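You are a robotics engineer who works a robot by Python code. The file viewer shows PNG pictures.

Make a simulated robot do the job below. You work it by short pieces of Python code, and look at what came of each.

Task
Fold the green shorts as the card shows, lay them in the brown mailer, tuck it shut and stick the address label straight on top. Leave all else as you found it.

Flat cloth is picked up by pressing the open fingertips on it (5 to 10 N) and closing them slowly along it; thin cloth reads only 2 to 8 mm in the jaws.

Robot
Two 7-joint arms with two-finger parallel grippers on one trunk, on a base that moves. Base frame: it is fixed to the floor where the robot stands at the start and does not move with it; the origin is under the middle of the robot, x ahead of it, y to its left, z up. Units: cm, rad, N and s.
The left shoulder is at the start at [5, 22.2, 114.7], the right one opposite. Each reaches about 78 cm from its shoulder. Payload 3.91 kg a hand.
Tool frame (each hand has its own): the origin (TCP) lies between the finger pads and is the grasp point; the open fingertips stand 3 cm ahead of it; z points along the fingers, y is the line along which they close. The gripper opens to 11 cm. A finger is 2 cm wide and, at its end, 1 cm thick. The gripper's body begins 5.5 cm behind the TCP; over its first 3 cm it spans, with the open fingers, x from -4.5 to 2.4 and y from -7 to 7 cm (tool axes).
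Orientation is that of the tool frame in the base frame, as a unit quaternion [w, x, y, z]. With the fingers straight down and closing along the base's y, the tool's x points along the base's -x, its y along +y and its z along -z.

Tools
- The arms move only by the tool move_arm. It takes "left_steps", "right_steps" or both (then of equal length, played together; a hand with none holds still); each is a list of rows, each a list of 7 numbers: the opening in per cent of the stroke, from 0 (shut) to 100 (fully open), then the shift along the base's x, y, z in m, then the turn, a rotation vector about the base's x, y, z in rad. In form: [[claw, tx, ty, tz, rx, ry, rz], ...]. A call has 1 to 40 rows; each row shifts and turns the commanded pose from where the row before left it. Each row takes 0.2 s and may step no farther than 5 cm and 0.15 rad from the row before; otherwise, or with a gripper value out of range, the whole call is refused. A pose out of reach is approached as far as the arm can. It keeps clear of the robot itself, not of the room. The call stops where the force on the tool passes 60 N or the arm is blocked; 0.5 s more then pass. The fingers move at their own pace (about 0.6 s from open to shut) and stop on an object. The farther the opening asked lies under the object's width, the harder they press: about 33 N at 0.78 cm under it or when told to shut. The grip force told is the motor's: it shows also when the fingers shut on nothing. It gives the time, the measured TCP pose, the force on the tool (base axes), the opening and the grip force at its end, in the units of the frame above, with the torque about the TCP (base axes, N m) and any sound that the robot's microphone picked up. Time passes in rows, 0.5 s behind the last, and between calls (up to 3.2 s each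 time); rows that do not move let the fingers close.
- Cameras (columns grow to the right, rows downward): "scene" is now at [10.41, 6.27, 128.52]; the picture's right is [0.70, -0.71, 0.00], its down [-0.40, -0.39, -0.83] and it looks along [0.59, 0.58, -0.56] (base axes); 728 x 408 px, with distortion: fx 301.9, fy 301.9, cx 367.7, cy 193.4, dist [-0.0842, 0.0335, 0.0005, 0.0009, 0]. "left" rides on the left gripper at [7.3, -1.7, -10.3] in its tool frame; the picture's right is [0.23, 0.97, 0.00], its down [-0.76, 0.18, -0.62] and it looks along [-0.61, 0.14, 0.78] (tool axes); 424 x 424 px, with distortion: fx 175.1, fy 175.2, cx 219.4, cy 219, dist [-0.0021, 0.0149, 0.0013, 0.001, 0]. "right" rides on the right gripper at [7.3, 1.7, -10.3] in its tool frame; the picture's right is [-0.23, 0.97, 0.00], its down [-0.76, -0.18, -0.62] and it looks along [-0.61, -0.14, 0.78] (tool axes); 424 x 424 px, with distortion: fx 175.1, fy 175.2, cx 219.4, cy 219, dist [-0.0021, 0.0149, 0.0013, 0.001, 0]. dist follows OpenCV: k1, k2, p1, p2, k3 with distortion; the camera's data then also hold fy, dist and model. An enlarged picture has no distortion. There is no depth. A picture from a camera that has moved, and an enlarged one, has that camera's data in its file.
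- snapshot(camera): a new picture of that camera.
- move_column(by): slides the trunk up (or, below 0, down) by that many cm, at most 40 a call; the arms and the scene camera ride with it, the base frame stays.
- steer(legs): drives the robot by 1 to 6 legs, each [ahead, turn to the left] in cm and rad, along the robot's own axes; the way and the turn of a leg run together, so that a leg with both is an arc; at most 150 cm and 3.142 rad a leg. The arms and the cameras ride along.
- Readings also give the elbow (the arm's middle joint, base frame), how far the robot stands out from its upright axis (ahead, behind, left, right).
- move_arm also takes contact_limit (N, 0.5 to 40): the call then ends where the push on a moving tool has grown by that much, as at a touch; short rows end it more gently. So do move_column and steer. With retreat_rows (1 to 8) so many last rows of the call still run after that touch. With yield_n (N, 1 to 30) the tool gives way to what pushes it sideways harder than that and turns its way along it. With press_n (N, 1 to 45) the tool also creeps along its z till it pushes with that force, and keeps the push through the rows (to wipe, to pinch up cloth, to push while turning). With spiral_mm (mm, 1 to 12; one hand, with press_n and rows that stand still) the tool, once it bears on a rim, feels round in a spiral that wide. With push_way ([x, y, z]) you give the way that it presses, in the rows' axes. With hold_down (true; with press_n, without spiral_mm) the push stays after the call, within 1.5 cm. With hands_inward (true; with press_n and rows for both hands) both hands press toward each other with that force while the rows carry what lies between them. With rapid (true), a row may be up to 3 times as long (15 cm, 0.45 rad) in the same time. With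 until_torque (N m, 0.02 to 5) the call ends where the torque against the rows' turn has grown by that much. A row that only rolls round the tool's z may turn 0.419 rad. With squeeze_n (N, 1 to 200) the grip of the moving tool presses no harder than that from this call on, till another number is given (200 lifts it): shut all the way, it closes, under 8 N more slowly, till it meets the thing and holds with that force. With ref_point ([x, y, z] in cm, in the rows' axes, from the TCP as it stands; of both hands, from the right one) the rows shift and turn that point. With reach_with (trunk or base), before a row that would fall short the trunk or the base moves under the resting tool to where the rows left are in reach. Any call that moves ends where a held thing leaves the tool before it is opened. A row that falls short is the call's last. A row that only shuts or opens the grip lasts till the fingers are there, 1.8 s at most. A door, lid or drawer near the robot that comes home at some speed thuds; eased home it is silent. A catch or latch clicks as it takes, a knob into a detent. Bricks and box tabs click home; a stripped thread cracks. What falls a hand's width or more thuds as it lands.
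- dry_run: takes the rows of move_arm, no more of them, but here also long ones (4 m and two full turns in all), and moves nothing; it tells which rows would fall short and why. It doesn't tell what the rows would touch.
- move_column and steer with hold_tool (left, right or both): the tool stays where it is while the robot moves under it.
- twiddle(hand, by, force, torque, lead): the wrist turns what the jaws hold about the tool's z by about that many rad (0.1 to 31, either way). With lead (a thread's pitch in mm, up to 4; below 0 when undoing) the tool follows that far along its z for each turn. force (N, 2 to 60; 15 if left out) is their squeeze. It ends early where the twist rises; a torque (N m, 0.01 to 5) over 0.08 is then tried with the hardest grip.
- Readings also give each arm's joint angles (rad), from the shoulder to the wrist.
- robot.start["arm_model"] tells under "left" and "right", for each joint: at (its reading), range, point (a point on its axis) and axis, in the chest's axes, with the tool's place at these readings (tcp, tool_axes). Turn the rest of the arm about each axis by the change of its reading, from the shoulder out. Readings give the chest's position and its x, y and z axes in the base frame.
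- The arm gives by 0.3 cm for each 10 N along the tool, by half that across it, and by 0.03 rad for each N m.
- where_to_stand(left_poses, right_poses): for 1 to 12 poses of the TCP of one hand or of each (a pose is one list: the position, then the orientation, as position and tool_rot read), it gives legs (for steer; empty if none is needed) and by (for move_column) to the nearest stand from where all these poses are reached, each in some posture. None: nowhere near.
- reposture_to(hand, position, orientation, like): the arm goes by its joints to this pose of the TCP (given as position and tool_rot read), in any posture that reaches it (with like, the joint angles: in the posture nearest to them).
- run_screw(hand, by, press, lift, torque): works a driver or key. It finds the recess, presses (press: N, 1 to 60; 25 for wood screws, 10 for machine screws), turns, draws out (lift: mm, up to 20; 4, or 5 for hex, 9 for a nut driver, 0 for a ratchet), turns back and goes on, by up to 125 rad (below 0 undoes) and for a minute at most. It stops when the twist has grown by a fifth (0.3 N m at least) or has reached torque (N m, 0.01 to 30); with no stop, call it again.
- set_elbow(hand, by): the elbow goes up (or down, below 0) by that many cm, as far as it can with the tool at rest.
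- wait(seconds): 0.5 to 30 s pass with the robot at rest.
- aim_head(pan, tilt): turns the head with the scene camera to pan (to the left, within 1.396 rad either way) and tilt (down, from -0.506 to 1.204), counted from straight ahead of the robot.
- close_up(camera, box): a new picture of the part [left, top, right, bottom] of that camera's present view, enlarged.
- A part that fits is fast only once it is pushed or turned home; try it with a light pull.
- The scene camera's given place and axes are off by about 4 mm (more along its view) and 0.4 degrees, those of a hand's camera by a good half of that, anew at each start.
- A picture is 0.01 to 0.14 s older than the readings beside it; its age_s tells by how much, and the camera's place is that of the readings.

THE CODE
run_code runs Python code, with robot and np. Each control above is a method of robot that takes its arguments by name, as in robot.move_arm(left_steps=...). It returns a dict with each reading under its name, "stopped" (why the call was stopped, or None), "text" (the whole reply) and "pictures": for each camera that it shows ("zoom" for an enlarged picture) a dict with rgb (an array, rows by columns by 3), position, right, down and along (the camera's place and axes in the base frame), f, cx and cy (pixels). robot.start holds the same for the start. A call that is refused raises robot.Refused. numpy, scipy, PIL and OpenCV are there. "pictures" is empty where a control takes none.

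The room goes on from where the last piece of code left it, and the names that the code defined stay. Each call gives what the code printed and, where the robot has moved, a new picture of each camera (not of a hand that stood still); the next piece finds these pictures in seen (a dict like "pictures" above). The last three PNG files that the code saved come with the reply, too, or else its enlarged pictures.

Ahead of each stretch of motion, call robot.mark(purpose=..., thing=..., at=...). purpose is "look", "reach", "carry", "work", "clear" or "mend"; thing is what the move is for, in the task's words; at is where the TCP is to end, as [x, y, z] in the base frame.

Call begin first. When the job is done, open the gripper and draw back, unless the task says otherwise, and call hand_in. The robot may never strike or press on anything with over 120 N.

Request:
begin()

```text
The code runs in /workdir/runs/start0.
time: 0.0
left_position: [21.64, 26.45, 116.24]
left_tool_rot: [0.0, 0.0, 1.0, 0.0]
left_contact_force: [0.0, 0.0, 0.0]
left_torque: [0.0, 0.0, 0.0]
left_width: 11.0
left_finger_force: 0.0
left_joint angles: [0.283, 2.108, 0.463, 2.332, -0.667, 1.679, -2.274]
left_elbow: [2.3, 47.3, 130.6]
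right_position: [40.15, 3.56, 112.2]
right_tool_rot: [0.0, 0.0, 1.0, 0.0]
right_contact_force: [0.0, 0.0, 0.0]
right_torque: [0.0, 0.0, 0.0]
right_width: 11.0
right_finger_force: 0.1
right_joint angles: [1.976, 0.122, -1.527, 1.443, -1.18, 1.707, -1.784]
right_elbow: [32.3, -23.8, 126.5]
trunk travel left (down, up): [-38.9, 9.4]
robot x, y, heading: [0.11, 0.29, 0.001]
stands out: [45.0, 29.0, 55.0, 29.0]
chest position: [-0.0, -0.0, 114.69]
chest axes: [[1.0, 0.0, 0.0], [0.0, 1.0, 0.0], [0.0, 0.0, 1.0]]
head pan, tilt: [0.775, 0.592]
at 0 s; pictures: scene, right, left
```

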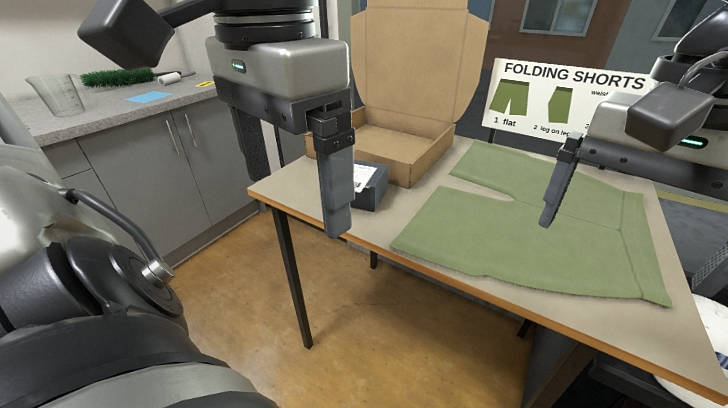

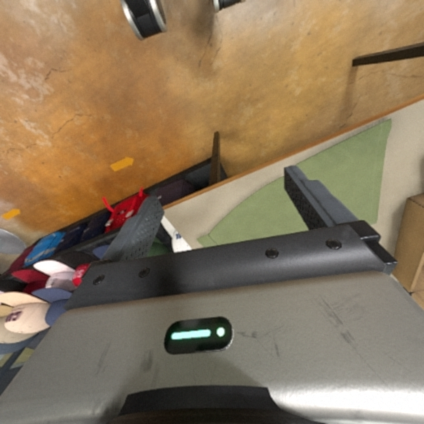

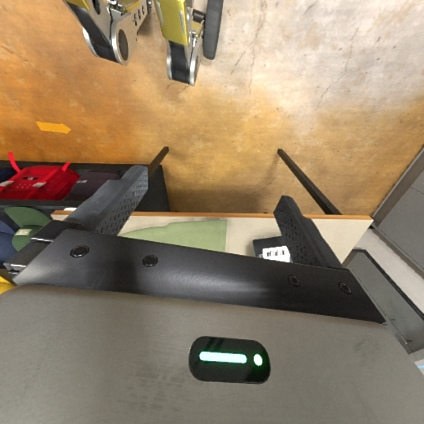

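```python
import pickle, cv2
from PIL import Image
print(robot.start.keys())
for k,v in robot.start['pictures'].items():
    print(k,{a:(b if a!='rgb' else b.shape) for a,b in v.items()})
print(robot.start['arm_model'])
def save(p,name,sc=1):
    im=Image.fromarray(p['rgb'])
    if sc!=1: im=im.resize((int(im.width*sc),int(im.height*sc)),Image.LANCZOS)
    im.save(name)
r=robot.close_up(camera='scene',box=[470,40,690,164]); save(r['pictures']['zoom'],'a.png')
print({a:(b if a!='rgb' else b.shape) for a,b in r['pictures']['zoom'].items()})
r=robot.close_up(camera='scene',box=[240,0,540,230]); save(r['pictures']['zoom'],'b.png')
r=robot.close_up(camera='scene',box=[370,120,720,330]); save(r['pictures']['zoom'],'c.png')
```

```text
dict_keys(['stopped', 'text', 'time', 'left_position', 'left_tool_rot', 'left_contact_force', 'left_torque', 'left_width', 'left_finger_force', 'left_joint angles', 'left_elbow', 'right_position', 'right_tool_rot', 'right_contact_force', 'right_torque', 'right_width', 'right_finger_force', 'right_joint angles', 'right_elbow', 'trunk travel left (down, up)', 'robot x, y, heading', 'stands out', 'chest position', 'chest axes', 'head pan, tilt', 'pictures', 'arm_model'])
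scene {'position': array([ 10.41,   6.27, 128.52]), 'right': array([ 0.7   , -0.7141,  0.    ]), 'down': array([-0.3987, -0.3908, -0.8297]), 'along': array([ 0.5925,  0.5808, -0.5583]), 'f': 301.9, 'cx': 367.7, 'cy': 193.4, 'fy': 301.9, 'dist': array([-0.0842,  0.0335,  0.0005,  0.0009,  0.    ]), 'model': 'radial', 'age_s': 0.014, 'rgb': (408, 728, 3)}
right {'position': array([ 32.92,   5.28, 122.48]), 'right': array([2.269e-01, 9.739e-01, 2.000e-04]), 'down': array([ 0.7607, -0.1773,  0.6244]), 'along': array([ 0.6082, -0.1416, -0.7811]), 'f': 175.1, 'cx': 219.4, 'cy': 219.0, 'fy': 175.2, 'dist': array([-0.0021,  0.0149,  0.0013,  0.001 ,  0.    ]), 'model': 'radial', 'age_s': 0.046, 'rgb': (424, 424, 3)}
left {'position': array([ 14.42,  24.74, 126.5 ]), 'right': array([-0.228 ,  0.9737, -0.0011]), 'down': array([0.7603, 0.1788, 0.6245]), 'along': array([ 0.6083,  0.1416, -0.781 ]), 'f': 175.1, 'cx': 219.4, 'cy': 219.0, 'fy': 175.2, 'dist': array([-0.0021,  0.0149,  0.0013,  0.001 ,  0.    ]), 'model': 'radial', 'age_s': 0.047, 'rgb': (424, 424, 3)}
{'left': {'at': [0.28257, 2.10853, 0.46199, 2.33106, -0.66602, 1.67901, -2.27469], 'range': [[-1.15192, 2.96706], [-0.40143, 2.56563], [-2.56563, 2.56563], [0.03491, 2.51327], [-2.86234, 2.86234], [-2.00713, 2.00713], [-3.00197, 3.00197]], 'point': [[5.0, 15.78, 0.0], [5.0, 22.22, 0.0], [3.73, 29.89, 4.39], [2.26, 47.33, 15.87], [9.02, 41.28, 18.43], [21.64, 26.45, 20.55], [21.64, 26.45, 15.05]], 'axis': [[0.0, -1.0, 0.0], [0.9604, 0.0, 0.2787], [0.1428, -0.8589, -0.4919], [0.6423, 0.4585, -0.6142], [-0.644, 0.7573, -0.1082], [0.7618, 0.6478, 0.0001], [-0.0003, 0.0001, 1.0]], 'slides': [False, False, False, False, False, False, False], 'tcp': [21.64, 26.45, 1.55], 'tool_axes': [[-1.0, -0.0008, -0.0003], [-0.0008, 1.0, -0.0001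], [0.0003, -0.0001, -1.0]]}, 'right': {'at': [1.97641, 0.1213, -1.52786, 1.44304, -1.17984, 1.70711, -1.78425], 'range': [[-1.15192, 2.96706], [-0.40143, 2.56563], [-2.56563, 2.56563], [0.03491, 2.51327], [-2.86234, 2.86234], [-2.00713, 2.00713], [-3.00197, 3.00197]], 'point': [[5.0, -15.78, 0.0], [5.0, -22.22, 0.0], [13.14, -23.3, 3.5], [32.33, -23.84, 11.83], [36.05, -15.41, 13.84], [40.15, 3.55, 16.51], [40.15, 3.55, 11.01]], 'axis': [[0.0, -1.0, 0.0], [0.3945, 0.0, -0.9189], [0.9121, -0.121, 0.3916], [-0.3989, -0.0425, 0.916], [0.2096, 0.9683, 0.1362], [-0.9774, 0.2115, 0.0001], [0.0, 0.0004, -1.0]], 'slides': [False, False, False, False, False, False, False], 'tcp': [40.15, 3.56, -2.49], 'tool_axes': [[-1.0, -0.0003, 0.0], [-0.0003, 1.0, 0.0004], [0.0, 0.0004, -1.0]]}}
{'position': array([ 10.41,   6.27, 128.52]), 'right': array([ 0.7   , -0.7141,  0.    ]), 'down': array([-0.3987, -0.3908, -0.8297]), 'along': array([ 0.5925,  0.5808, -0.5583]), 'f': 931.4, 'cx': -318.7, 'cy': 499.2, 'age_s': 0.014, 'rgb': (409, 728, 3)}
at 0 s; pictures: a.png, b.png, c.png
```

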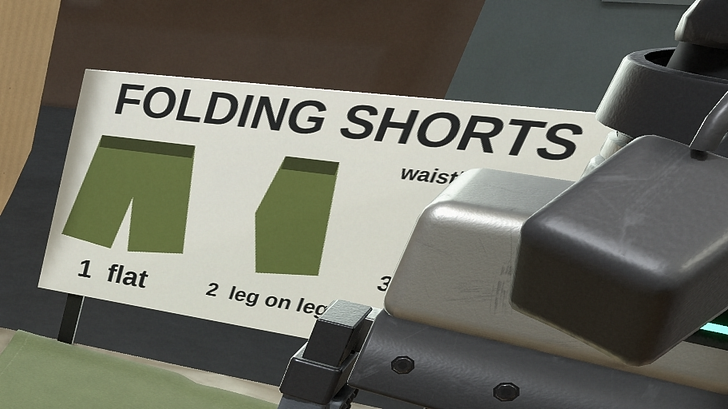

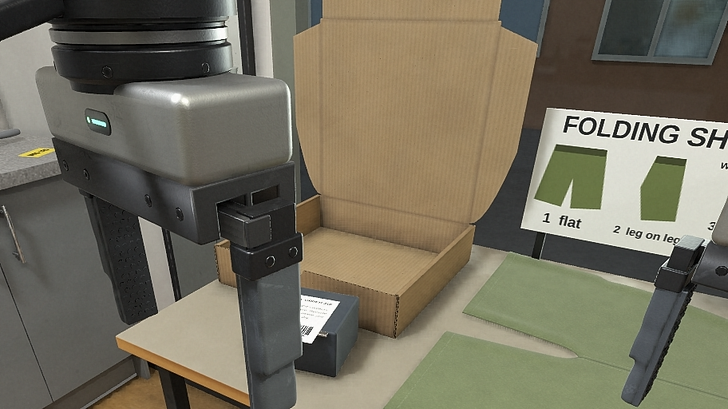

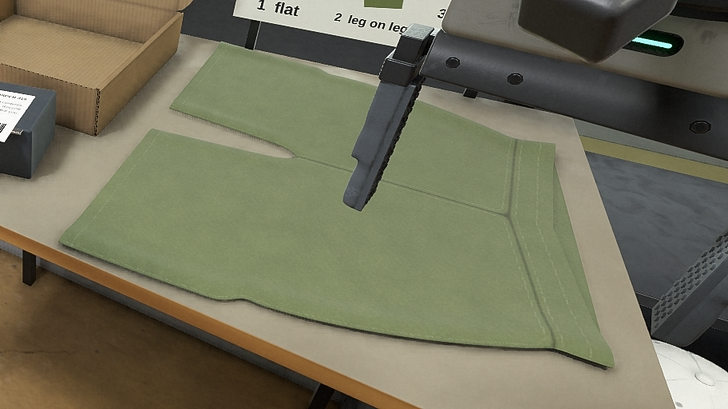

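```python
from scipy.spatial.transform import Rotation as Rot
def ray(p,u,v):
    fx=p['f']; fy=p.get('fy',fx)
    if 'dist' in p and p['dist'] is not None:
        K=np.array([[fx,0,p['cx']],[0,fy,p['cy']],[0,0,1.]])
        x,y=cv2.undistortPointsIter(np.array([[[u,v]]],float),K,np.array(p['dist'],float),None,None,(3,50,1e-9))[0,0]
    else:
        x=(u-p['cx'])/fx; y=(v-p['cy'])/fy
    d=x*np.array(p['right'])+y*np.array(p['down'])+np.array(p['along'])
    return np.array(p['position'],float), d/np.linalg.norm(d)
def onz(p,u,v,z):
    o,d=ray(p,u,v); return o+d*(z-o[2])/d[2]
def onpl(p,u,v,pt,n):
    o,d=ray(p,u,v); return o+d*np.dot(np.array(pt)-o,n)/np.dot(d,n)
def tri(*obs):
    A=np.zeros((3,3));b=np.zeros(3);rs=[]
    for p,u,v in obs:
        o,d=ray(p,u,v);M=np.eye(3)-np.outer(d,d);A+=M;b+=M@o;rs.append((o,M))
    X=np.linalg.solve(A,b)
    return X.round(2),[round(float(np.linalg.norm(M@(X-o))),2) for o,M in rs]
def proj(p,X):
    X=np.atleast_2d(np.array(X,float))-np.array(p['position'])
    c=np.stack([X@p['right'],X@p['down'],X@p['along']],1)
    x=c[:,0]/c[:,2];y=c[:,1]/c[:,2]
    if 'dist' in p and p['dist'] is not None:
        k1,k2,p1,p2,k3=p['dist'];r2=x*x+y*y;s=1+k1*r2+k2*r2*r2+k3*r2**3
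        x,y=x*s+2*p1*x*y+p2*(r2+2*x*x),y*s+p1*(r2+2*y*y)+2*p2*x*y
    return np.stack([p['f']*x+p['cx'],p.get('fy',p['f'])*y+p['cy']],1)
def zoom(cam,box,name):
    p=robot.close_up(camera=cam,box=box)['pictures']['zoom']; save(p,name); return p
np.set_printoptions(suppress=True,precision=2,linewidth=150)
P0=robot.start['pictures']
zl=zoom('left',[190,170,400,290],'a.png')
zr=zoom('right',[284,70,424,210],'b.png')
zs=zoom('scene',[235,140,425,270],'c.png')
print(zl['rgb'].shape,zr['rgb'].shape,zs['rgb'].shape)
print(tri((P0['scene'],390,247),(P0['left'],226,220),(P0['right'],390,120)))
print(tri((P0['scene'],246,190),(P0['left'],374,219)))
```

```text
(424, 424, 3) (424, 424, 3) (409, 728, 3)
(array([46.  , 34.33, 85.38]), [0.45, 0.32, 0.15])
(array([37.69, 82.23, 81.1 ]), [0.37, 0.37])
at 0 s; pictures: a.png, b.png, c.png
```

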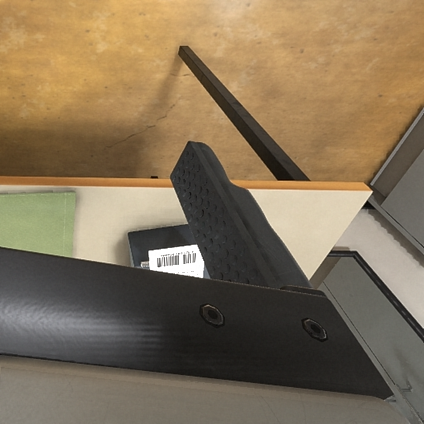

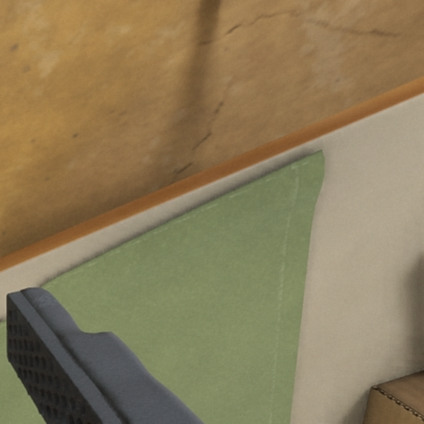

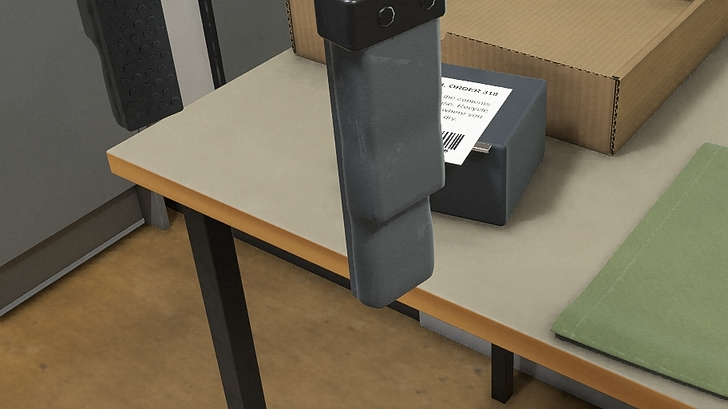

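```python
print(tri((zs,553,329),(zl,75,194),(zr,322,150)))
print(tri((zs,107,151),(zl,372,190)))
print(tri((zs,507,222),(zl,129,232)))
print(tri((zs,461,165),(zl,148,250)))
print(tri((zs,614,76),(zr,373,387)))
S=P0['scene']
for z in (84,85):
    print(z)
    for n,(u,v) in dict(nearhem_out=(390,247),nearhem_in=(439,185),crotch=(520,200),farhem_in=(449,173),farhem_out=(474,141),waist_far=(644,194),waist_near=(672,306),tcorner=(246,190),tfar=(655,182),boxc=(409,188)).items():
        print(n,onz(S,u,v,z))
```

```text
(array([45.88, 34.34, 85.76]), [0.34, 0.46, 0.15])
(array([36.97, 79.48, 83.21]), [0.19, 0.19])
(array([53.05, 45.45, 84.58]), [0.11, 0.11])
(array([48.06, 45.18, 92.64]), [0.31, 0.31])
(array([59.12, 38.84, 94.73]), [2.88, 2.88])
84
nearhem_out [46.57 35.17 84.  ]
nearhem_in [74.45 41.41 84.  ]
crotch [83.25 22.1  84.  ]
farhem_in [82.19 42.99 84.  ]
farhem_out [108.84  48.91  84.  ]
waist_far [110.95  -2.11  84.  ]
waist_near [ 69.78 -10.34  84.  ]
tcorner [35.63 77.45 84.  ]
tfar [121.37  -3.68  84.  ]
boxc [67.39 46.41 84.  ]
85
nearhem_out [45.75 34.52 85.  ]
nearhem_in [73.01 40.62 85.  ]
crotch [81.61 21.75 85.  ]
farhem_in [80.58 42.17 85.  ]
farhem_out [106.63  47.96  85.  ]
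waist_far [108.69  -1.92  85.  ]
waist_near [68.45 -9.97 85.  ]
tcorner [35.06 75.85 85.  ]
tfar [118.88  -3.46  85.  ]
boxc [66.11 45.51 85.  ]
at 0 s; pictures: none, as the robot has not moved
```

```python
def topview(p,z,x0,x1,y0,y1,s=6,name='t.png',grid=10,T=None):
    # up = +x , left = +y ; T: optional function from map coords to base
    H=int((x1-x0)*s);W=int((y1-y0)*s)
    xs=x1-(np.arange(H)+.5)/s; ys=y1-(np.arange(W)+.5)/s
    X,Y=np.meshgrid(xs,ys,indexing='ij')
    P=np.stack([X.ravel(),Y.ravel(),np.full(X.size,z)],1)
    if T is not None: P=T(P)
    uv=proj(p,P).astype(np.float32)
    dep=(P-p['position'])@p['along']
    rr=np.linalg.norm(P-p['position'],axis=1)
    uv[dep<0.35*rr]=-10
    im=cv2.remap(np.ascontiguousarray(p['rgb']),uv[:,0].reshape(H,W),uv[:,1].reshape(H,W),cv2.INTER_CUBIC)
    if grid:
        ov=im.copy()
        for x in np.arange(np.ceil(x0/grid)*grid,x1,grid):
            r=int((x1-x)*s); cv2.line(ov,(0,r),(W,r),(255,255,0),1); cv2.putText(im,'%g'%x,(2,r-2),0,.4,(255,0,0),1);cv2.putText(ov,'%g'%x,(2,r-2),0,.4,(255,0,0),1)
        for y in np.arange(np.ceil(y0/grid)*grid,y1,grid):
            c=int((y1-y)*s); cv2.line(ov,(c,0),(c,H),(255,255,0),1); cv2.putText(im,'%g'%y,(c+2,12),0,.4,(255,0,0),1);cv2.putText(ov,'%g'%y,(c+2,12),0,.4,(255,0,0),1)
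        im=cv2.addWeighted(im,.7,ov,.3,0)
    if name: Image.fromarray(im).save(name)
    return im
topview(S,85,20,140,-40,100,s=6,name='t.png');
for uv in [(246,190),(300,217),(400,262),(500,300),(600,343),(700,385)]: print(onz(S,*uv,85))
z=zoom('scene',[600,300,728,408],'a.png')
```

```text
[35.06 75.85 85.  ]
[38.57 55.91 85.  ]
[43.98 30.42 85.  ]
[49.07 12.33 85.  ]
[52.2  -2.45 85.  ]
[ 54.9  -13.26  85.  ]
at 0 s; pictures: t.png, a.png
```

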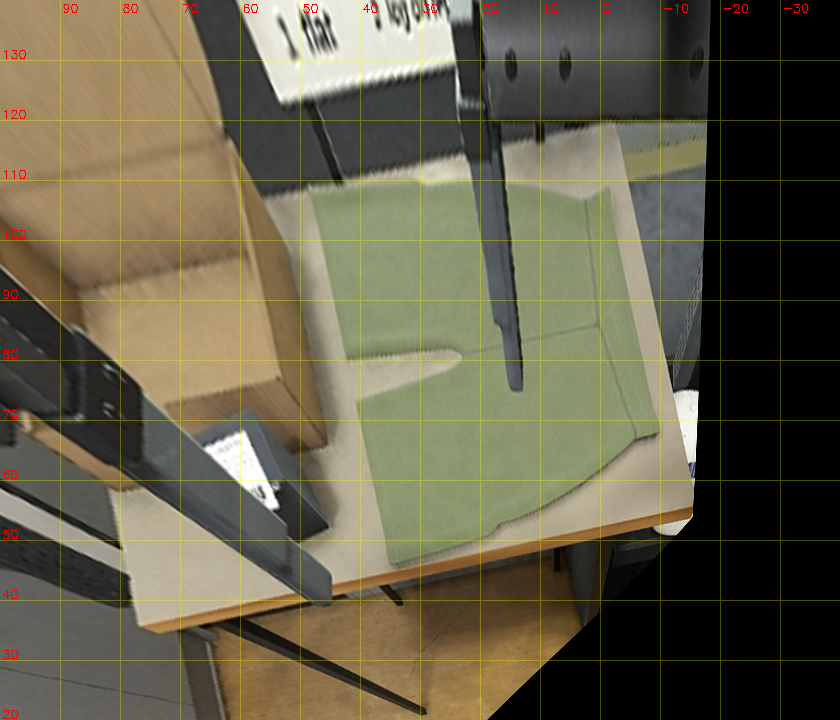

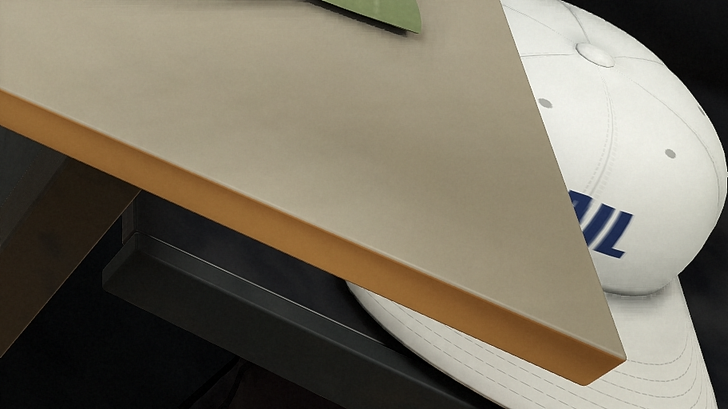

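```python
z1=zoom('left',[50,0,250,200],'a.png')
z2=zoom('right',[90,0,330,240],'b.png')
z3=zoom('scene',[250,190,640,408],'c.png')
L=P0['left'];R=P0['right']
print('legs', onz(L,279,151,0), onz(L,166,149,0), onz(R,353,63,0), onz(R,217,133,0), onz(S,308,347,0), onz(S,373,268,0), onz(S,522,338,0))
print(tri((L,120,60),(R,150,35)),tri((L,185,82),(R,228,5)))
```

```text
legs [43.51 74.56  0.  ] [60.27 -3.19  0.  ] [43.4  73.52  0.  ] [58.93 -2.38  0.  ] [41.96 74.04  0.  ] [95.47 85.51  0.  ] [111.83   7.59   0.  ]
(array([ 17.42, -14.36,  36.06]), [1.09, 1.09]) (array([18.02, 11.74, 42.02]), [0.52, 0.52])
at 0 s; pictures: a.png, b.png, c.png
```

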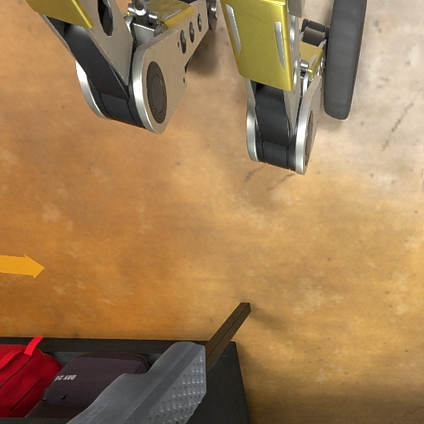

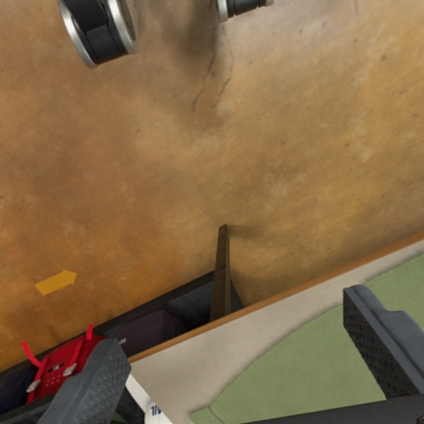

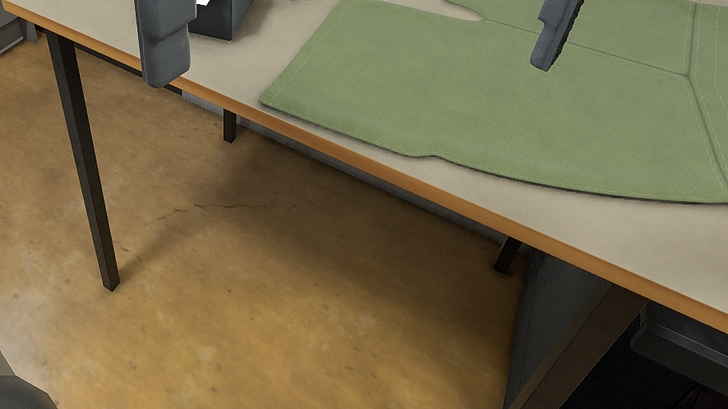

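```python
TH=0.205
RT=Rot.from_rotvec([0,0,TH]).as_matrix()
def B(p): return np.array(p,float)@RT.T      # table(u,v,z)->base
def Tb(p): return np.array(p,float)@RT       # base->table
def q2R(q): return Rot.from_quat([q[1],q[2],q[3],q[0]])
def R2q(R): x,y,z,w=R.as_quat(); return [w,x,y,z]
def ori(zd,xd,table=True):
    z=np.array(zd,float);z/=np.linalg.norm(z);x=np.array(xd,float);x=x-z*(x@z);x/=np.linalg.norm(x)
    M=np.stack([x,np.cross(z,x),z],1)
    return Rot.from_matrix(RT@M if table else M)
ST=dict(robot.start); GR={'left':100,'right':100}
def upd(r):
    for k,v in r.items():
        if k not in('pictures',): ST[k]=v
    return r
def pose(h): return np.array(ST[h+'_position'],float), q2R(ST[h+'_tool_rot'])
def show(r=None):
    if r is not None: print('stopped:',r['stopped'],'| t',r.get('time'))
    for h in('left','right'):
        p,R=pose(h);M=RT.T@R.as_matrix()
        print(h,'T',Tb(p),'z',M[:,2],'x',M[:,0],'F',Tb(ST[h+'_contact_force']),'w',ST[h+'_width'],'gf',ST[h+'_finger_force'],'elb',Tb(ST[h+'_elbow']),'q',np.array(ST[h+'_joint angles']))
    print('chest',Tb(ST['chest position']),'robot',ST['robot x, y, heading'],'out',ST['stands out'])
    if r is not None:
        for l in r['text'].split('\n'):
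            if not any(l.startswith(k) for k in('left_','right_','time','trunk tr','robot x','stands','chest','head pan')): print('  >',l)
def rows_from(p0,R0,poses):
    rows=[];p=np.array(p0,float);R=R0
    for g,pn,Rn in poses:
        rows.append([float(g)]+[float(a) for a in (np.array(pn)-p)/100]+[float(a) for a in (Rn*R.inv()).as_rotvec()]);p=np.array(pn);R=Rn
    return rows
def ease(n,a=0.2):
    t=(np.arange(n)+.5)/n; w=np.minimum(1,np.minimum(t,1-t)/a+0.15); s=np.cumsum(w); return s/s[-1]
# own kinematics
AM=robot.start['arm_model']
def fk(h,q):
    m=AM[h];T=np.eye(4);pts=[];axs=[]
    for i in range(7):
        a=np.array(m['axis'][i]);a=a/np.linalg.norm(a);pt=np.array(m['point'][i])
        pts.append(T[:3,:3]@pt+T[:3,3]);axs.append(T[:3,:3]@a)
        Rm=Rot.from_rotvec(a*(q[i]-m['at'][i])).as_matrix();A=np.eye(4);A[:3,:3]=Rm;A[:3,3]=pt-Rm@pt;T=T@A
    return T[:3,:3]@np.array(m['tcp'])+T[:3,3], T[:3,:3]@np.array(m['tool_axes']).T, np.array(pts),np.array(axs)
print(fk('left',ST['left_joint angles'])[:2])
p0,R0=pose('right');n=24;s=ease(n)
pt=np.array([42,-24,110.])
ps=[(100,p0+(pt-p0)*k,Rot.from_rotvec([0,0,-np.pi*k])*R0) for k in s]
rows=rows_from(p0,R0,ps);print(np.abs(rows).max(0))
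print(robot.dry_run(right_steps=rows)['text'])
```

```text
(array([21.64, 26.45,  1.55]), array([[-1., -0.,  0.],
       [-0.,  1.,  0.],
       [-0.,  0., -1.]]))
[100.     0.     0.01   0.     0.     0.     0.15]
every row is in reach
at 0 s; pictures: scene
```

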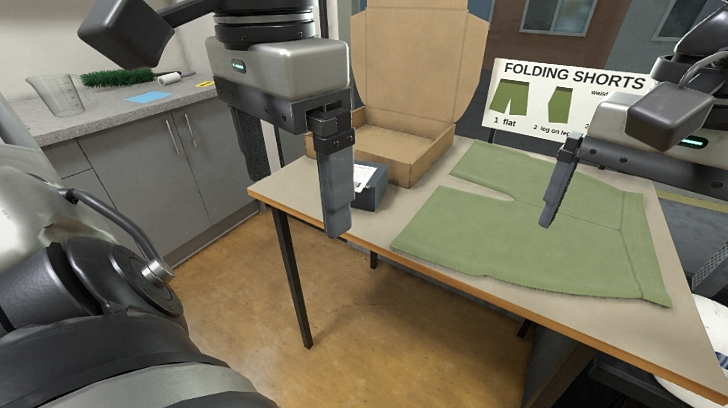

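```python
Z0={}
for nm,box in dict(lid=[330,0,510,140],box=[295,105,475,205],hem=[380,125,540,215],waist=[560,180,728,320]).items():
    Z0[nm]=robot.close_up(camera='scene',box=box)['pictures']['zoom']; save(Z0[nm],'z0_'+nm+'.png')
n=26;s=ease(n)
ps=[(100,p0+(pt-p0)*k,Rot.from_rotvec([0,0,-np.pi*k])*R0) for k in s]
rows=rows_from(p0,R0,ps)
robot.mark(purpose='reach',thing='green shorts (waistband side)',at=list(pt))
r=upd(robot.move_arm(right_steps=rows));show(r)
P1=r['pictures']
robot.mark(purpose='look',thing='card and shorts',at=list(pt))
r=upd(robot.aim_head(pan=0.35,tilt=0.5))
P1b=r['pictures']
zc=zoom('scene',[260,0,500,135],'a.png')
```

```text
stopped: None | t 5.7
left T [ 26.57  21.48 116.25] z [ 0.  0. -1.] x [-0.98  0.2   0.  ] F [ 0.57 -0.22  0.7 ] w 11.0 gf 0.1 elb [ 11.78  45.86 130.5 ] q [ 0.28  2.11  0.46  2.33 -0.67  1.68 -2.28]
right T [ 36.19 -32.07 109.99] z [ 0.  0. -1.] x [ 0.98 -0.2   0.  ] F [0.06 0.29 1.  ] w 11.0 gf 0.0 elb [ 11.62 -47.26 127.5 ] q [ 2.29  0.87 -2.03  1.79 -1.11  1.59  0.82]
chest [ -0.01  -0.01 114.63] robot [0.11, 0.29, 0.001] out [52.0, 29.0, 55.0, 51.0]
  > right joints allow a turn about the tool's z of: [2.269, -3.84]
at 7 s; pictures: scene, right, z0_hem.png, z0_waist.png, a.png
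```

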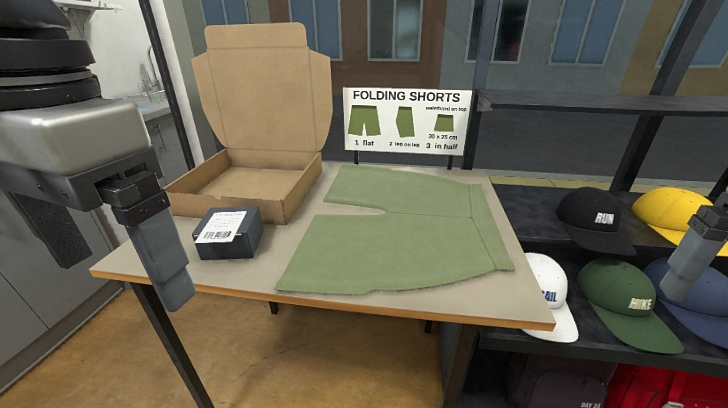

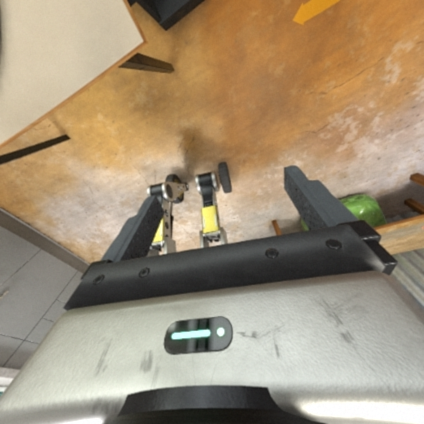

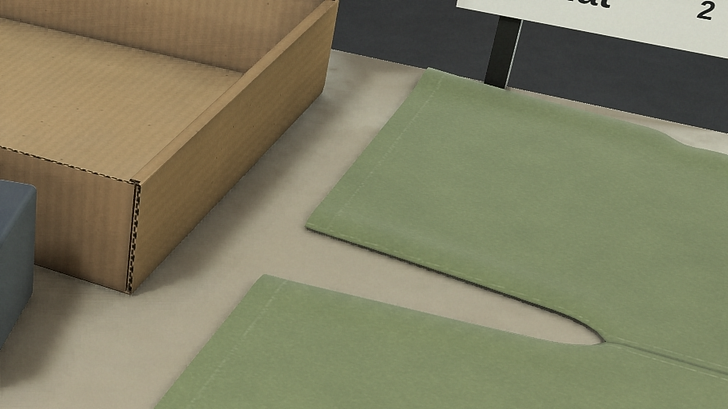

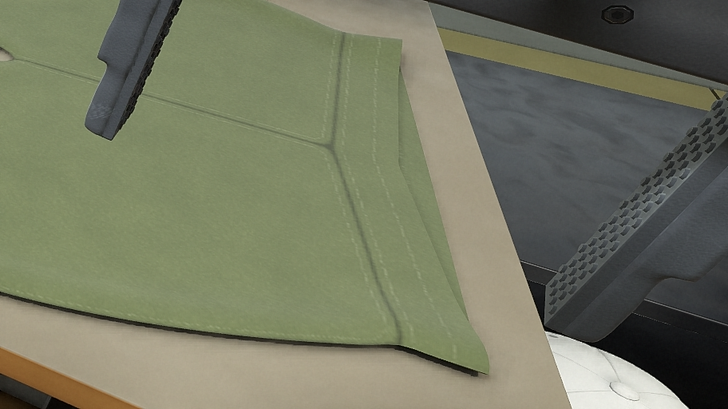

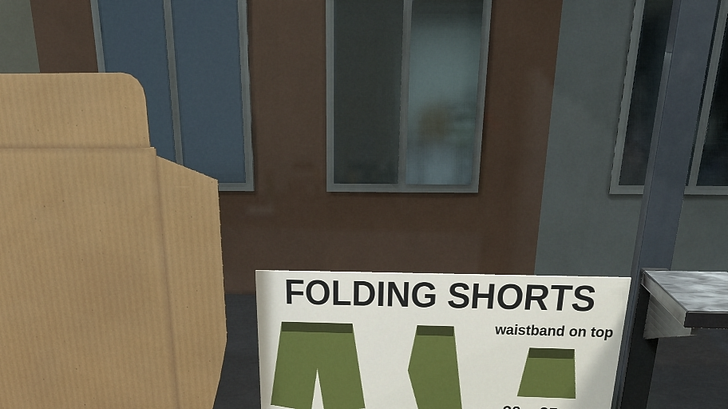

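```python
S1=P1b['scene']
Z1={}
Z1['card']=zoom('scene',[335,80,480,162],'a.png')
Z1['lid']=zoom('scene',[110,10,410,180],'b.png')
Z1['box']=zoom('scene',[140,140,360,264],'c.png')
```

```text
Traceback (most recent call last):
  File "code8", line 1, in <module>
    S1=P1b['scene']
       ~~~^^^^^^^^^
KeyError: 'scene'
at 7 s; pictures: none, as the robot has not moved
```

View /workdir/runs/start0/z0_lid.png

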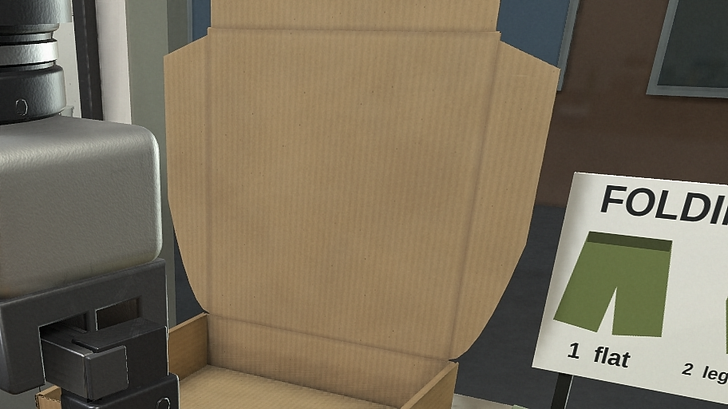

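View /workdir/runs/start0/z0_box.png

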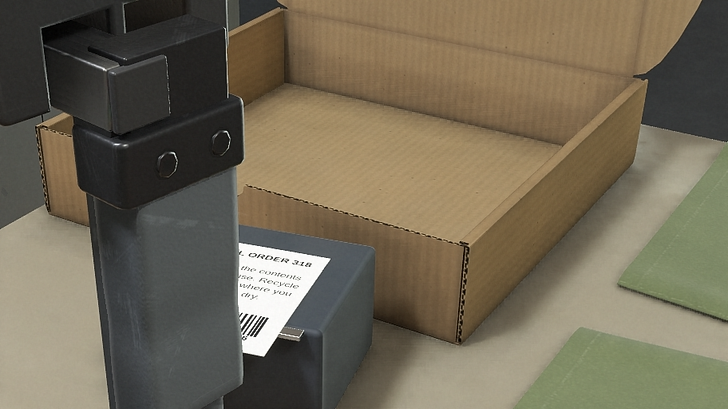

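```python
def snap(c): return robot.snapshot(camera=c)['pictures'][c]
S1=snap('scene');print(S1['position'])
Z1={}
Z1['card']=zoom('scene',[335,80,480,162],'a.png')
Z1['lid']=zoom('scene',[110,10,410,180],'b.png')
Z1['box']=zoom('scene',[140,140,360,264],'c.png')
```

```text
[ 12.65   3.16 129.3 ]
at 7 s; pictures: a.png, b.png, c.png
```

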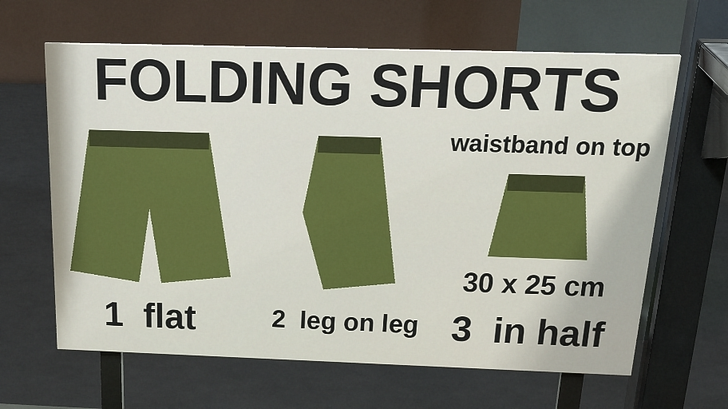

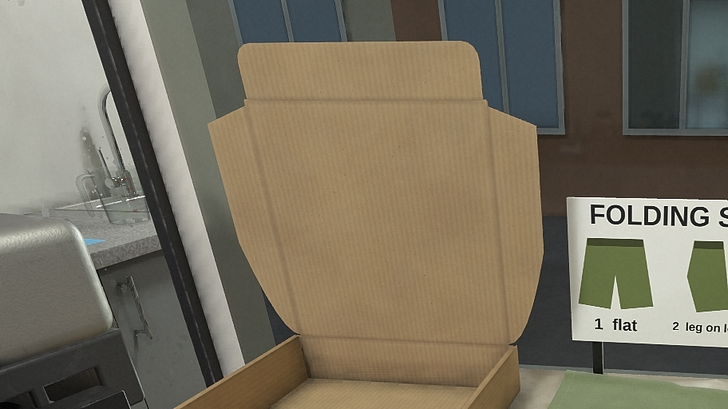

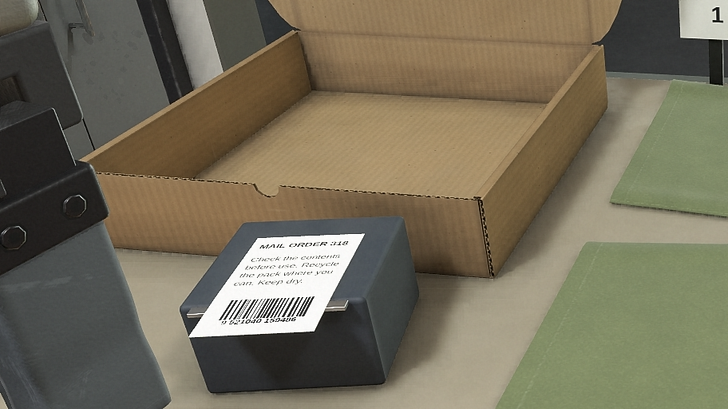

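```python
zb=Z1['box'];zl_=Z1['lid']
print(robot.snapshot(camera='scene')['text'][:200])
for z in (84.5,85,85.5):
    print('z',z)
    for n,(u,v) in dict(FRb=(492,277),BRb=(607,108),inBL=(311,90),inBR=(545,103),dispFL=(210,392),dispFR=(385,383),dispBR=(419,292)).items():
        print(' ',n,Tb(onz(zb,u,v,z)))
    print('  from view0 FRb',Tb(onz(Z0['box'],461,343,z)),'BRb',Tb(onz(Z0['box'],633,163,z)),'FLb',Tb(onz(Z0['box'],47,213,z)))
R1=P1['right']
print('table corner',tri((S1,555,325),(R1,144,41)))
print(Tb(tri((S1,555,325),(R1,144,41))[0]))
topview(S1,85.3,40,125,-40,75,s=7,name='t.png',T=B);
```

```text
taken
z 84.5
  FRb [73.95 31.06 84.5 ]
  BRb [107.64  30.97  84.5 ]
  inBL [107.5   66.79  84.5 ]
  inBR [107.94  38.35  84.5 ]
  dispFL [57.8  45.08 84.5 ]
  dispFR [60.45 33.52 84.5 ]
  dispBR [71.09 36.05 84.5 ]
  from view0 FRb [74.32 31.   84.5 ] BRb [108.18  31.09  84.5 ] FLb [73.64 67.35 84.5 ]
z 85
  FRb [73.27 30.72 85.  ]
  BRb [106.59  30.63  85.  ]
  inBL [106.44  66.05  85.  ]
  inBR [106.88  37.92  85.  ]
  dispFL [57.3  44.58 85.  ]
  dispFR [59.92 33.15 85.  ]
  dispBR [70.44 35.66 85.  ]
  from view0 FRb [73.61 30.69 85.  ] BRb [107.08  30.78  85.  ] FLb [72.94 66.63 85.  ]
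z 85.5
  FRb [72.59 30.38 85.5 ]
  BRb [105.53  30.29  85.5 ]
  inBL [105.39  65.31  85.5 ]
  inBR [105.82  37.5   85.5 ]
  dispFL [56.81 44.08 85.5 ]
  dispFR [59.39 32.79 85.5 ]
  dispBR [69.79 35.26 85.5 ]
  from view0 FRb [72.89 30.39 85.5 ] BRb [105.98  30.47  85.5 ] FLb [72.23 65.91 85.5 ]
Traceback (most recent call last):
  File "code10", line 8, in <module>
    R1=P1['right']
       ~~^^^^^^^^^
KeyError: 'right'
at 7 s; pictures: none, as the robot has not moved
```

```python
R1=snap('right');L1=snap('left')
za=zoom('right',[110,10,180,80],'a.png')
zb2=zoom('right',[130,140,270,280],'b.png')
zs1=zoom('scene',[490,290,590,346],'c.png')
topview(S1,85.3,40,125,-40,75,s=7,name='t.png',T=B);
```

```text
at 7 s; pictures: b.png, c.png, t.png
```

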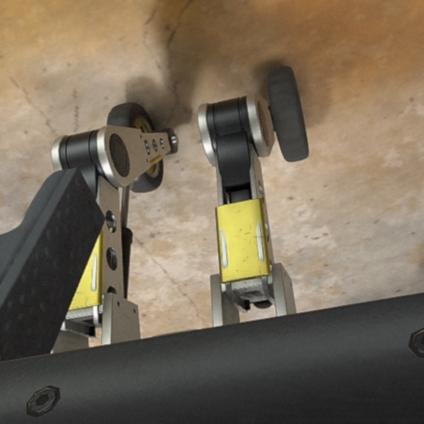

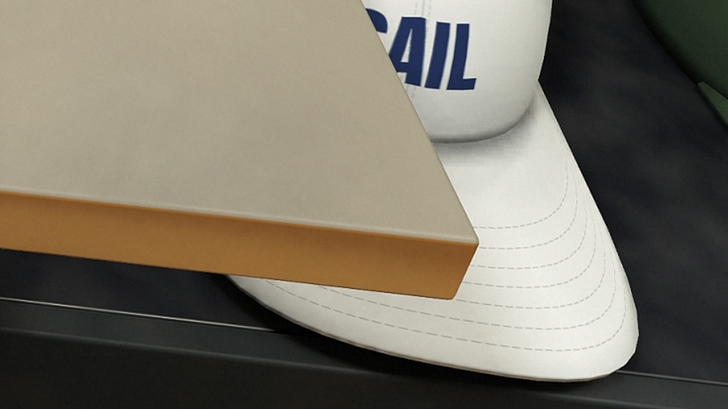

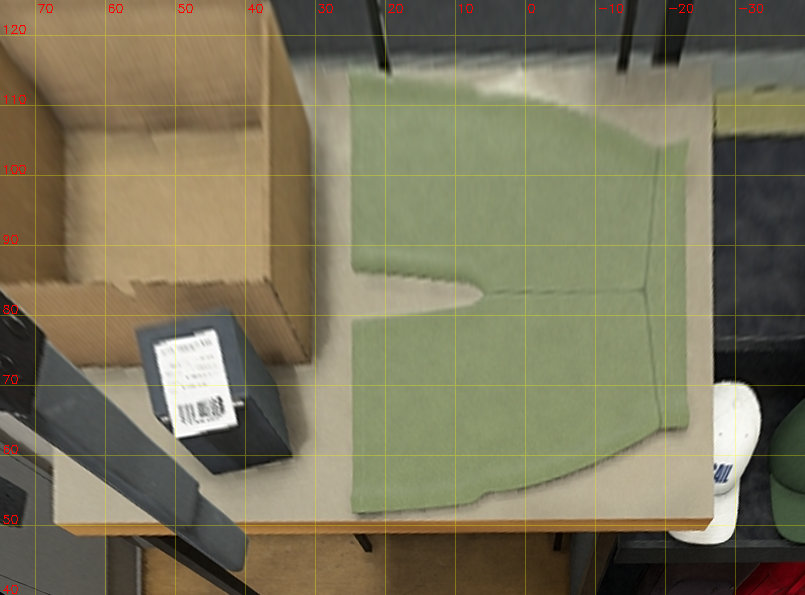

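View /workdir/runs/start0/a.png

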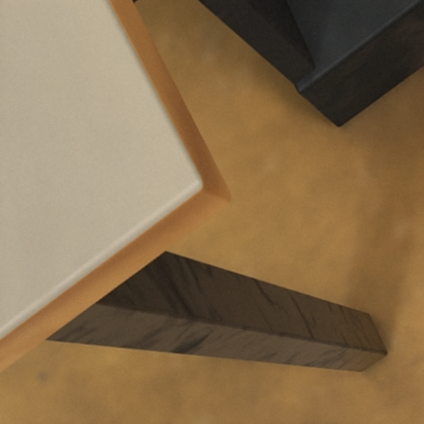

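```python
X,e=tri((zs1,478,243),(za,204,187));print(Tb(X),e)
X,e=tri((zs1,453,298),(za,231,200));print(Tb(X),e)
for z in (70,80,85,95):
  for y in (-10,0,10):
    print(z,y,[tuple(proj(L1,[x,y,z])[0].round().astype(int).tolist()) for x in (8,10,12,14,16)],'| R',[tuple(proj(R1,[x,y,z])[0].round().astype(int).tolist()) for x in (8,12,16)], '| R0',[tuple(proj(P0['right'],[x,y,z])[0].round().astype(int).tolist()) for x in (12,16,20)])
for uv in [(228,125),(245,210),(247,278),(250,300),(215,280),(285,270)]:
    print(uv,onpl(zb2,*uv,[0,-13,0],[0,1,0]))
save(L1,'a.png',2)
```

```text
[ 51.15 -27.18  85.02] [0.01, 0.01]
[ 51.15 -27.17  82.91] [0.01, 0.01]
70 -10 [(46, -31), (52, -11), (57, 7), (62, 23), (66, 37)] | R [(203, 227), (200, 219), (197, 210)] | R0 [(96, -71), (115, -21), (129, 16)]
70 0 [(108, -2), (110, 14), (112, 29), (114, 42), (115, 55)] | R [(178, 231), (175, 223), (170, 215)] | R0 [(154, -100), (167, -44), (177, -2)]
70 10 [(159, 18), (160, 33), (160, 46), (160, 58), (160, 69)] | R [(155, 235), (150, 228), (145, 220)] | R0 [(219, -140), (225, -72), (229, -25)]
80 -10 [(-21, -80), (-6, -47), (5, -20), (15, 3), (23, 23)] | R [(201, 246), (198, 238), (194, 229)] | R0 [(37, -151), (76, -62), (101, -5)]
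80 0 [(73, -30), (79, -7), (83, 14), (87, 32), (90, 48)] | R [(173, 251), (169, 243), (164, 234)] | R0 [(120, -202), (146, -95), (163, -30)]
80 10 [(143, 1), (144, 20), (145, 37), (146, 52), (146, 66)] | R [(147, 255), (141, 248), (135, 239)] | R0 [(218, -288), (227, -145), (232, -63)]
85 -10 [(-83, -128), (-58, -81), (-38, -44), (-22, -14), (-9, 12)] | R [(200, 258), (196, 250), (192, 241)] | R0 [(-27, -240), (42, -100), (79, -22)]
85 0 [(45, -53), (54, -23), (61, 2), (67, 24), (72, 43)] | R [(170, 263), (165, 255), (159, 246)] | R0 [(81, -321), (127, -144), (152, -53)]
85 10 [(131, -12), (133, 11), (135, 31), (136, 49), (137, 65)] | R [(142, 267), (135, 260), (129, 251)] | R0 [(218, -483), (229, -219), (235, -97)]
95 -10 [(-471, -438), (-334, -275), (-245, -168), (-184, -94), (-140, -41)] | R [(197, 288), (192, 280), (187, 271)] | R0 [(-651, -1128), (-159, -334), (-14, -100)]
95 0 [(-77, -162), (-43, -94), (-19, -44), (-1, -6), (13, 25)] | R [(162, 293), (156, 285), (149, 276)] | R0 [(-383, -1744), (8, -469), (104, -156)]
95 10 [(88, -60), (95, -21), (101, 11), (105, 37), (109, 59)] | R [(129, 297), (122, 290), (113, 282)] | R0 [(204, -3891), (247, -853), (250, -272)]
(228, 125) [ 19.07 -13.    55.1 ]
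(245, 210) [  9.24 -13.    61.29]
(247, 278) [  6.77 -13.    72.3 ]
(250, 300) [  5.05 -13.    74.42]
(215, 280) [ 17.3  -13.    83.66]
(285, 270) [-19.14 -13.    42.71]
at 7 s; pictures: a.png
```

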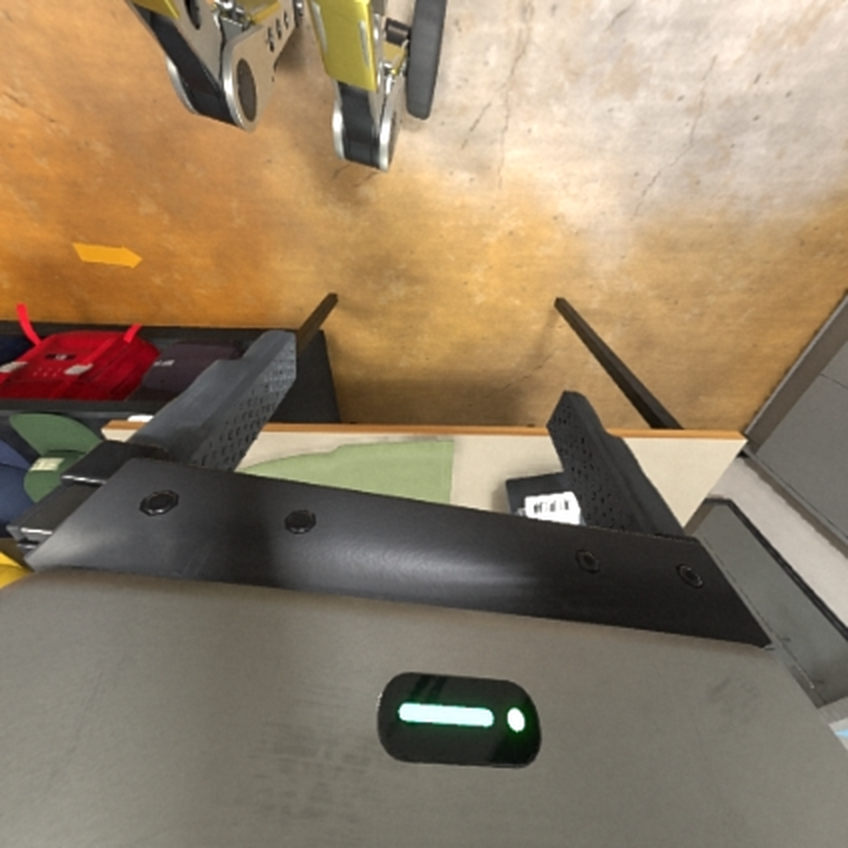

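```python
U=B([1,0,0]);V=B([0,1,0])
def onu(p,a,b,u): return Tb(onpl(p,a,b,B([u,0,0]),U))
def onv(p,a,b,v): return Tb(onpl(p,a,b,B([0,v,0]),V))
def onzt(p,a,b,z): return Tb(onz(p,a,b,z))
print('FR top',onu(zb,481,198,73.3),onv(zb,481,198,30.7),'BR top',onv(zb,604,45,30.7),'FL top',onu(zb,79,158,73.3),'notch',onu(zb,266,196,73.3),'BL top in',onu(zb,298,31,106.5))
pts=dict(hingeL=(301,334),hingeR=(509,344),topL=(245,100),topR=(487,100),flapL=(241,43),flapR=(472,42),wingRt=(537,125),wingRm=(543,254),wingRb=(520,340),wingLt=(208,124),wingLm=(240,247),wingLs=(244,106),wingRs=(489,107))
print('hinge',onu(zl_,301,334,106.6),onu(zl_,509,344,106.6))
for u in (104,108,112,116):
    print(u,'topL',onu(zl_,245,100,u),'topR',onu(zl_,487,100,u))
zl0=Z0['lid']
for a,b in [((245,100),(208,27)),((487,100),(500,32)),((537,125),(559,68)),((208,124),(164,56)),((543,254),(527,243))]:
    X,e=tri((zl_,*a),(zl0,*b));print(Tb(X),e)
zc=Z1['card']
print('card',onu(zc,46,43,116),onu(zc,58,349,116),onu(zc,680,55,116),onu(zc,631,374,116))
print('shelf',onzt(L1,162,165,0),onzt(za,338,125,0),'leg',onzt(za,386,353,0),onzt(za,362,370,0),onzt(L1,166,149,0),onzt(L1,279,151,0))
print('knee',tri((L1,183,84),(zb2,80,135)), tri((L1,112,62),(zb2,226,100)))
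```

```text
FR top [73.3  30.62 92.4 ] [73.47 30.7  92.29] BR top [107.53  30.7   92.09] FL top [73.3  64.95 93.28] notch [73.3  49.01 91.04] BL top in [106.5   65.94  92.2 ]
hinge [106.6   65.52  92.37] [106.6   31.71  92.57]
104 topL [104.    63.75 125.45] topR [104.    31.01 125.63]
108 topL [108.    66.53 125.28] topR [108.    32.35 125.47]
112 topL [112.    69.31 125.11] topR [112.    33.69 125.31]
116 topL [116.    72.09 124.94] topR [116.    35.03 125.15]
[109.09  67.34 125.38] [0.16, 0.16]
[109.94  33.02 125.48] [0.09, 0.09]
[114.35  27.61 122.27] [0.14, 0.14]
[108.13  73.16 122.36] [0.13, 0.13]
[ 99.62  23.87 108.2 ] [0.25, 0.25]
card [116.    24.07 112.39] [116.    24.04  90.16] [116.   -18.07 112.63] [116.   -18.24  90.54]
shelf [ 70.02 -20.26   0.  ] [ 68.89 -19.76   0.  ] leg [ 55.83 -15.48   0.  ] [ 55.75 -12.95   0.  ] [ 58.36 -15.39   0.  ] [57.78 64.15  0.  ]
knee (array([18.63, 11.81, 45.84]), [0.38, 0.38]) (array([ 18.81, -12.  ,  45.89]), [0.06, 0.06])
at 7 s; pictures: none, as the robot has not moved
```

```python
def rob():
    x,y,h=ST['robot x, y, heading'];t=Tb([x,y,0]);return t[0],t[1],h-TH
def simlegs(legs,s=None):
    u,v,h=rob() if s is None else s
    for d,a in legs:
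        for i in range(50):
            h+=a/100;u+=d/50*np.cos(h);v+=d/50*np.sin(h);h+=a/100
    return np.array([u,v,h])
legs=[[4,0.55],[32.9,-0.346]]
print(simlegs(legs))
robot.mark(purpose='reach',thing='green shorts (far leg)',at=list(B([78.5,-18,110])))
r=upd(robot.steer(legs=legs));show(r);print(rob())
r=upd(robot.aim_head(pan=0.25,tilt=0.66))
```

```text
[36.35  6.18  0.  ]
stopped: stopped in leg 2: the robot was blocked (the scanner: something stands in the base's way); the commanded pose is now the measured one | t 15.1
left T [ 53.3   32.87 116.24] z [ 0.  0. -1.] x [-1.   -0.03  0.  ] F [-0.16 -0.27  1.1 ] w 11.0 gf 0.1 elb [ 33.31  53.13 130.5 ] q [ 0.28  2.11  0.46  2.33 -0.67  1.68 -2.28]
right T [ 75.22 -16.98 110.  ] z [-0. -0. -1.] x [ 1.    0.03 -0.  ] F [ 0.06 -0.22  0.6 ] w 11.0 gf 0.0 elb [ 54.94 -37.37 127.5 ] q [ 2.29  0.87 -2.03  1.79 -1.11  1.6   0.82]
chest [ 32.51   5.74 114.63] robot [30.8, 11.93, 0.24] out [52.0, 29.0, 55.0, 51.0]
  > stops so far: 1
  > stopped in leg 2: the robot was blocked (the scanner: something stands in the base's way); the commanded pose is now the measured one
(np.float64(32.58363454086476), np.float64(5.410329020250532), 0.035)
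at 16 s; pictures: scene, right, left
```

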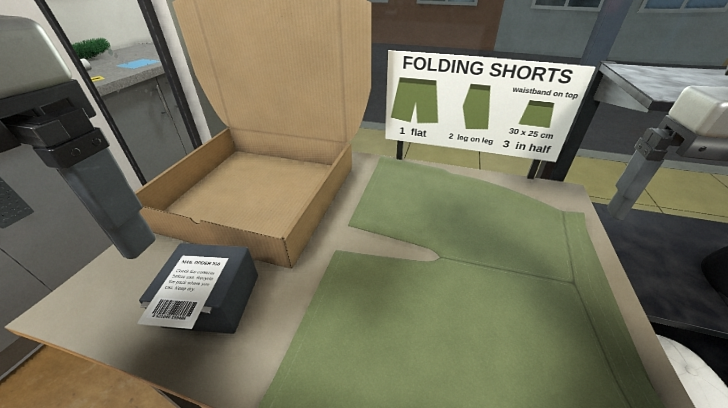

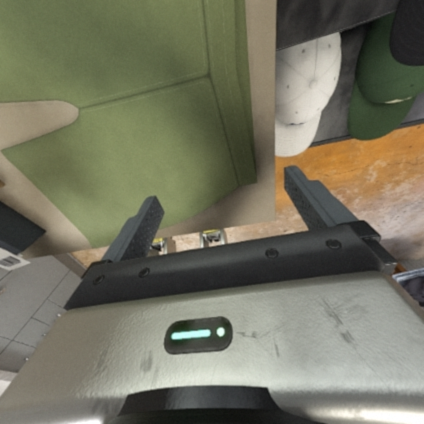

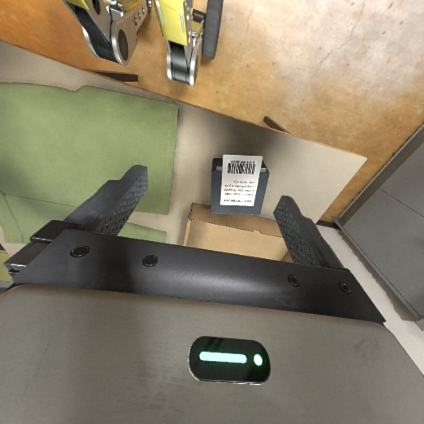

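```python
S2=snap('scene');R2=snap('right');L2=snap('left')
print(Tb(S2['position']))
topview(S2,85.5,48,120,-32,40,s=10,name='a.png',T=B,grid=5)
topview(R2,85.5,48,120,-32,40,s=10,name='b.png',T=B,grid=5)
Z2={}
Z2['far']=zoom('scene',[330,130,620,293],'c.png')
for nm,box in dict(box=[120,110,380,280],label=[110,225,290,350],sill=[560,40,728,135]).items():
    Z2[nm]=robot.close_up(camera='scene',box=box)['pictures']['zoom']
Z2['labelL']=robot.close_up(camera='left',box=[185,135,295,245])['pictures']['zoom']
X,e=tri((S1,492,105),(S2,637,98));print('sill',Tb(X),e)
X,e=tri((S1,478,92),(S2,602,63));print('sill back',Tb(X),e)
X,e=tri((S1,344,88),(S2,387,51));print('card TL',Tb(X),e)
X,e=tri((S1,473,91),(S2,596,58));print('card TR',Tb(X),e)
X,e=tri((S1,463,155),(S2,558,162));print('card BR',Tb(X),e)
X,e=tri((S1,386,212),(S2,440,257),(R2,79,112));print('crotch',Tb(X),e)
```

```text
[ 44.91   8.3  127.87]
sill [104.67 -22.28 110.72] [0.01, 0.01]
sill back [121.73 -21.26 111.86] [0.48, 0.48]
card TL [117.36  24.4  112.02] [0.32, 0.32]
card TR [120.93 -19.42 112.57] [0.79, 0.79]
card BR [113.7  -17.96  91.59] [0.16, 0.16]
crotch [82.89  5.74 85.45] [0.1, 0.14, 0.06]
at 16 s; pictures: a.png, b.png, c.png
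```

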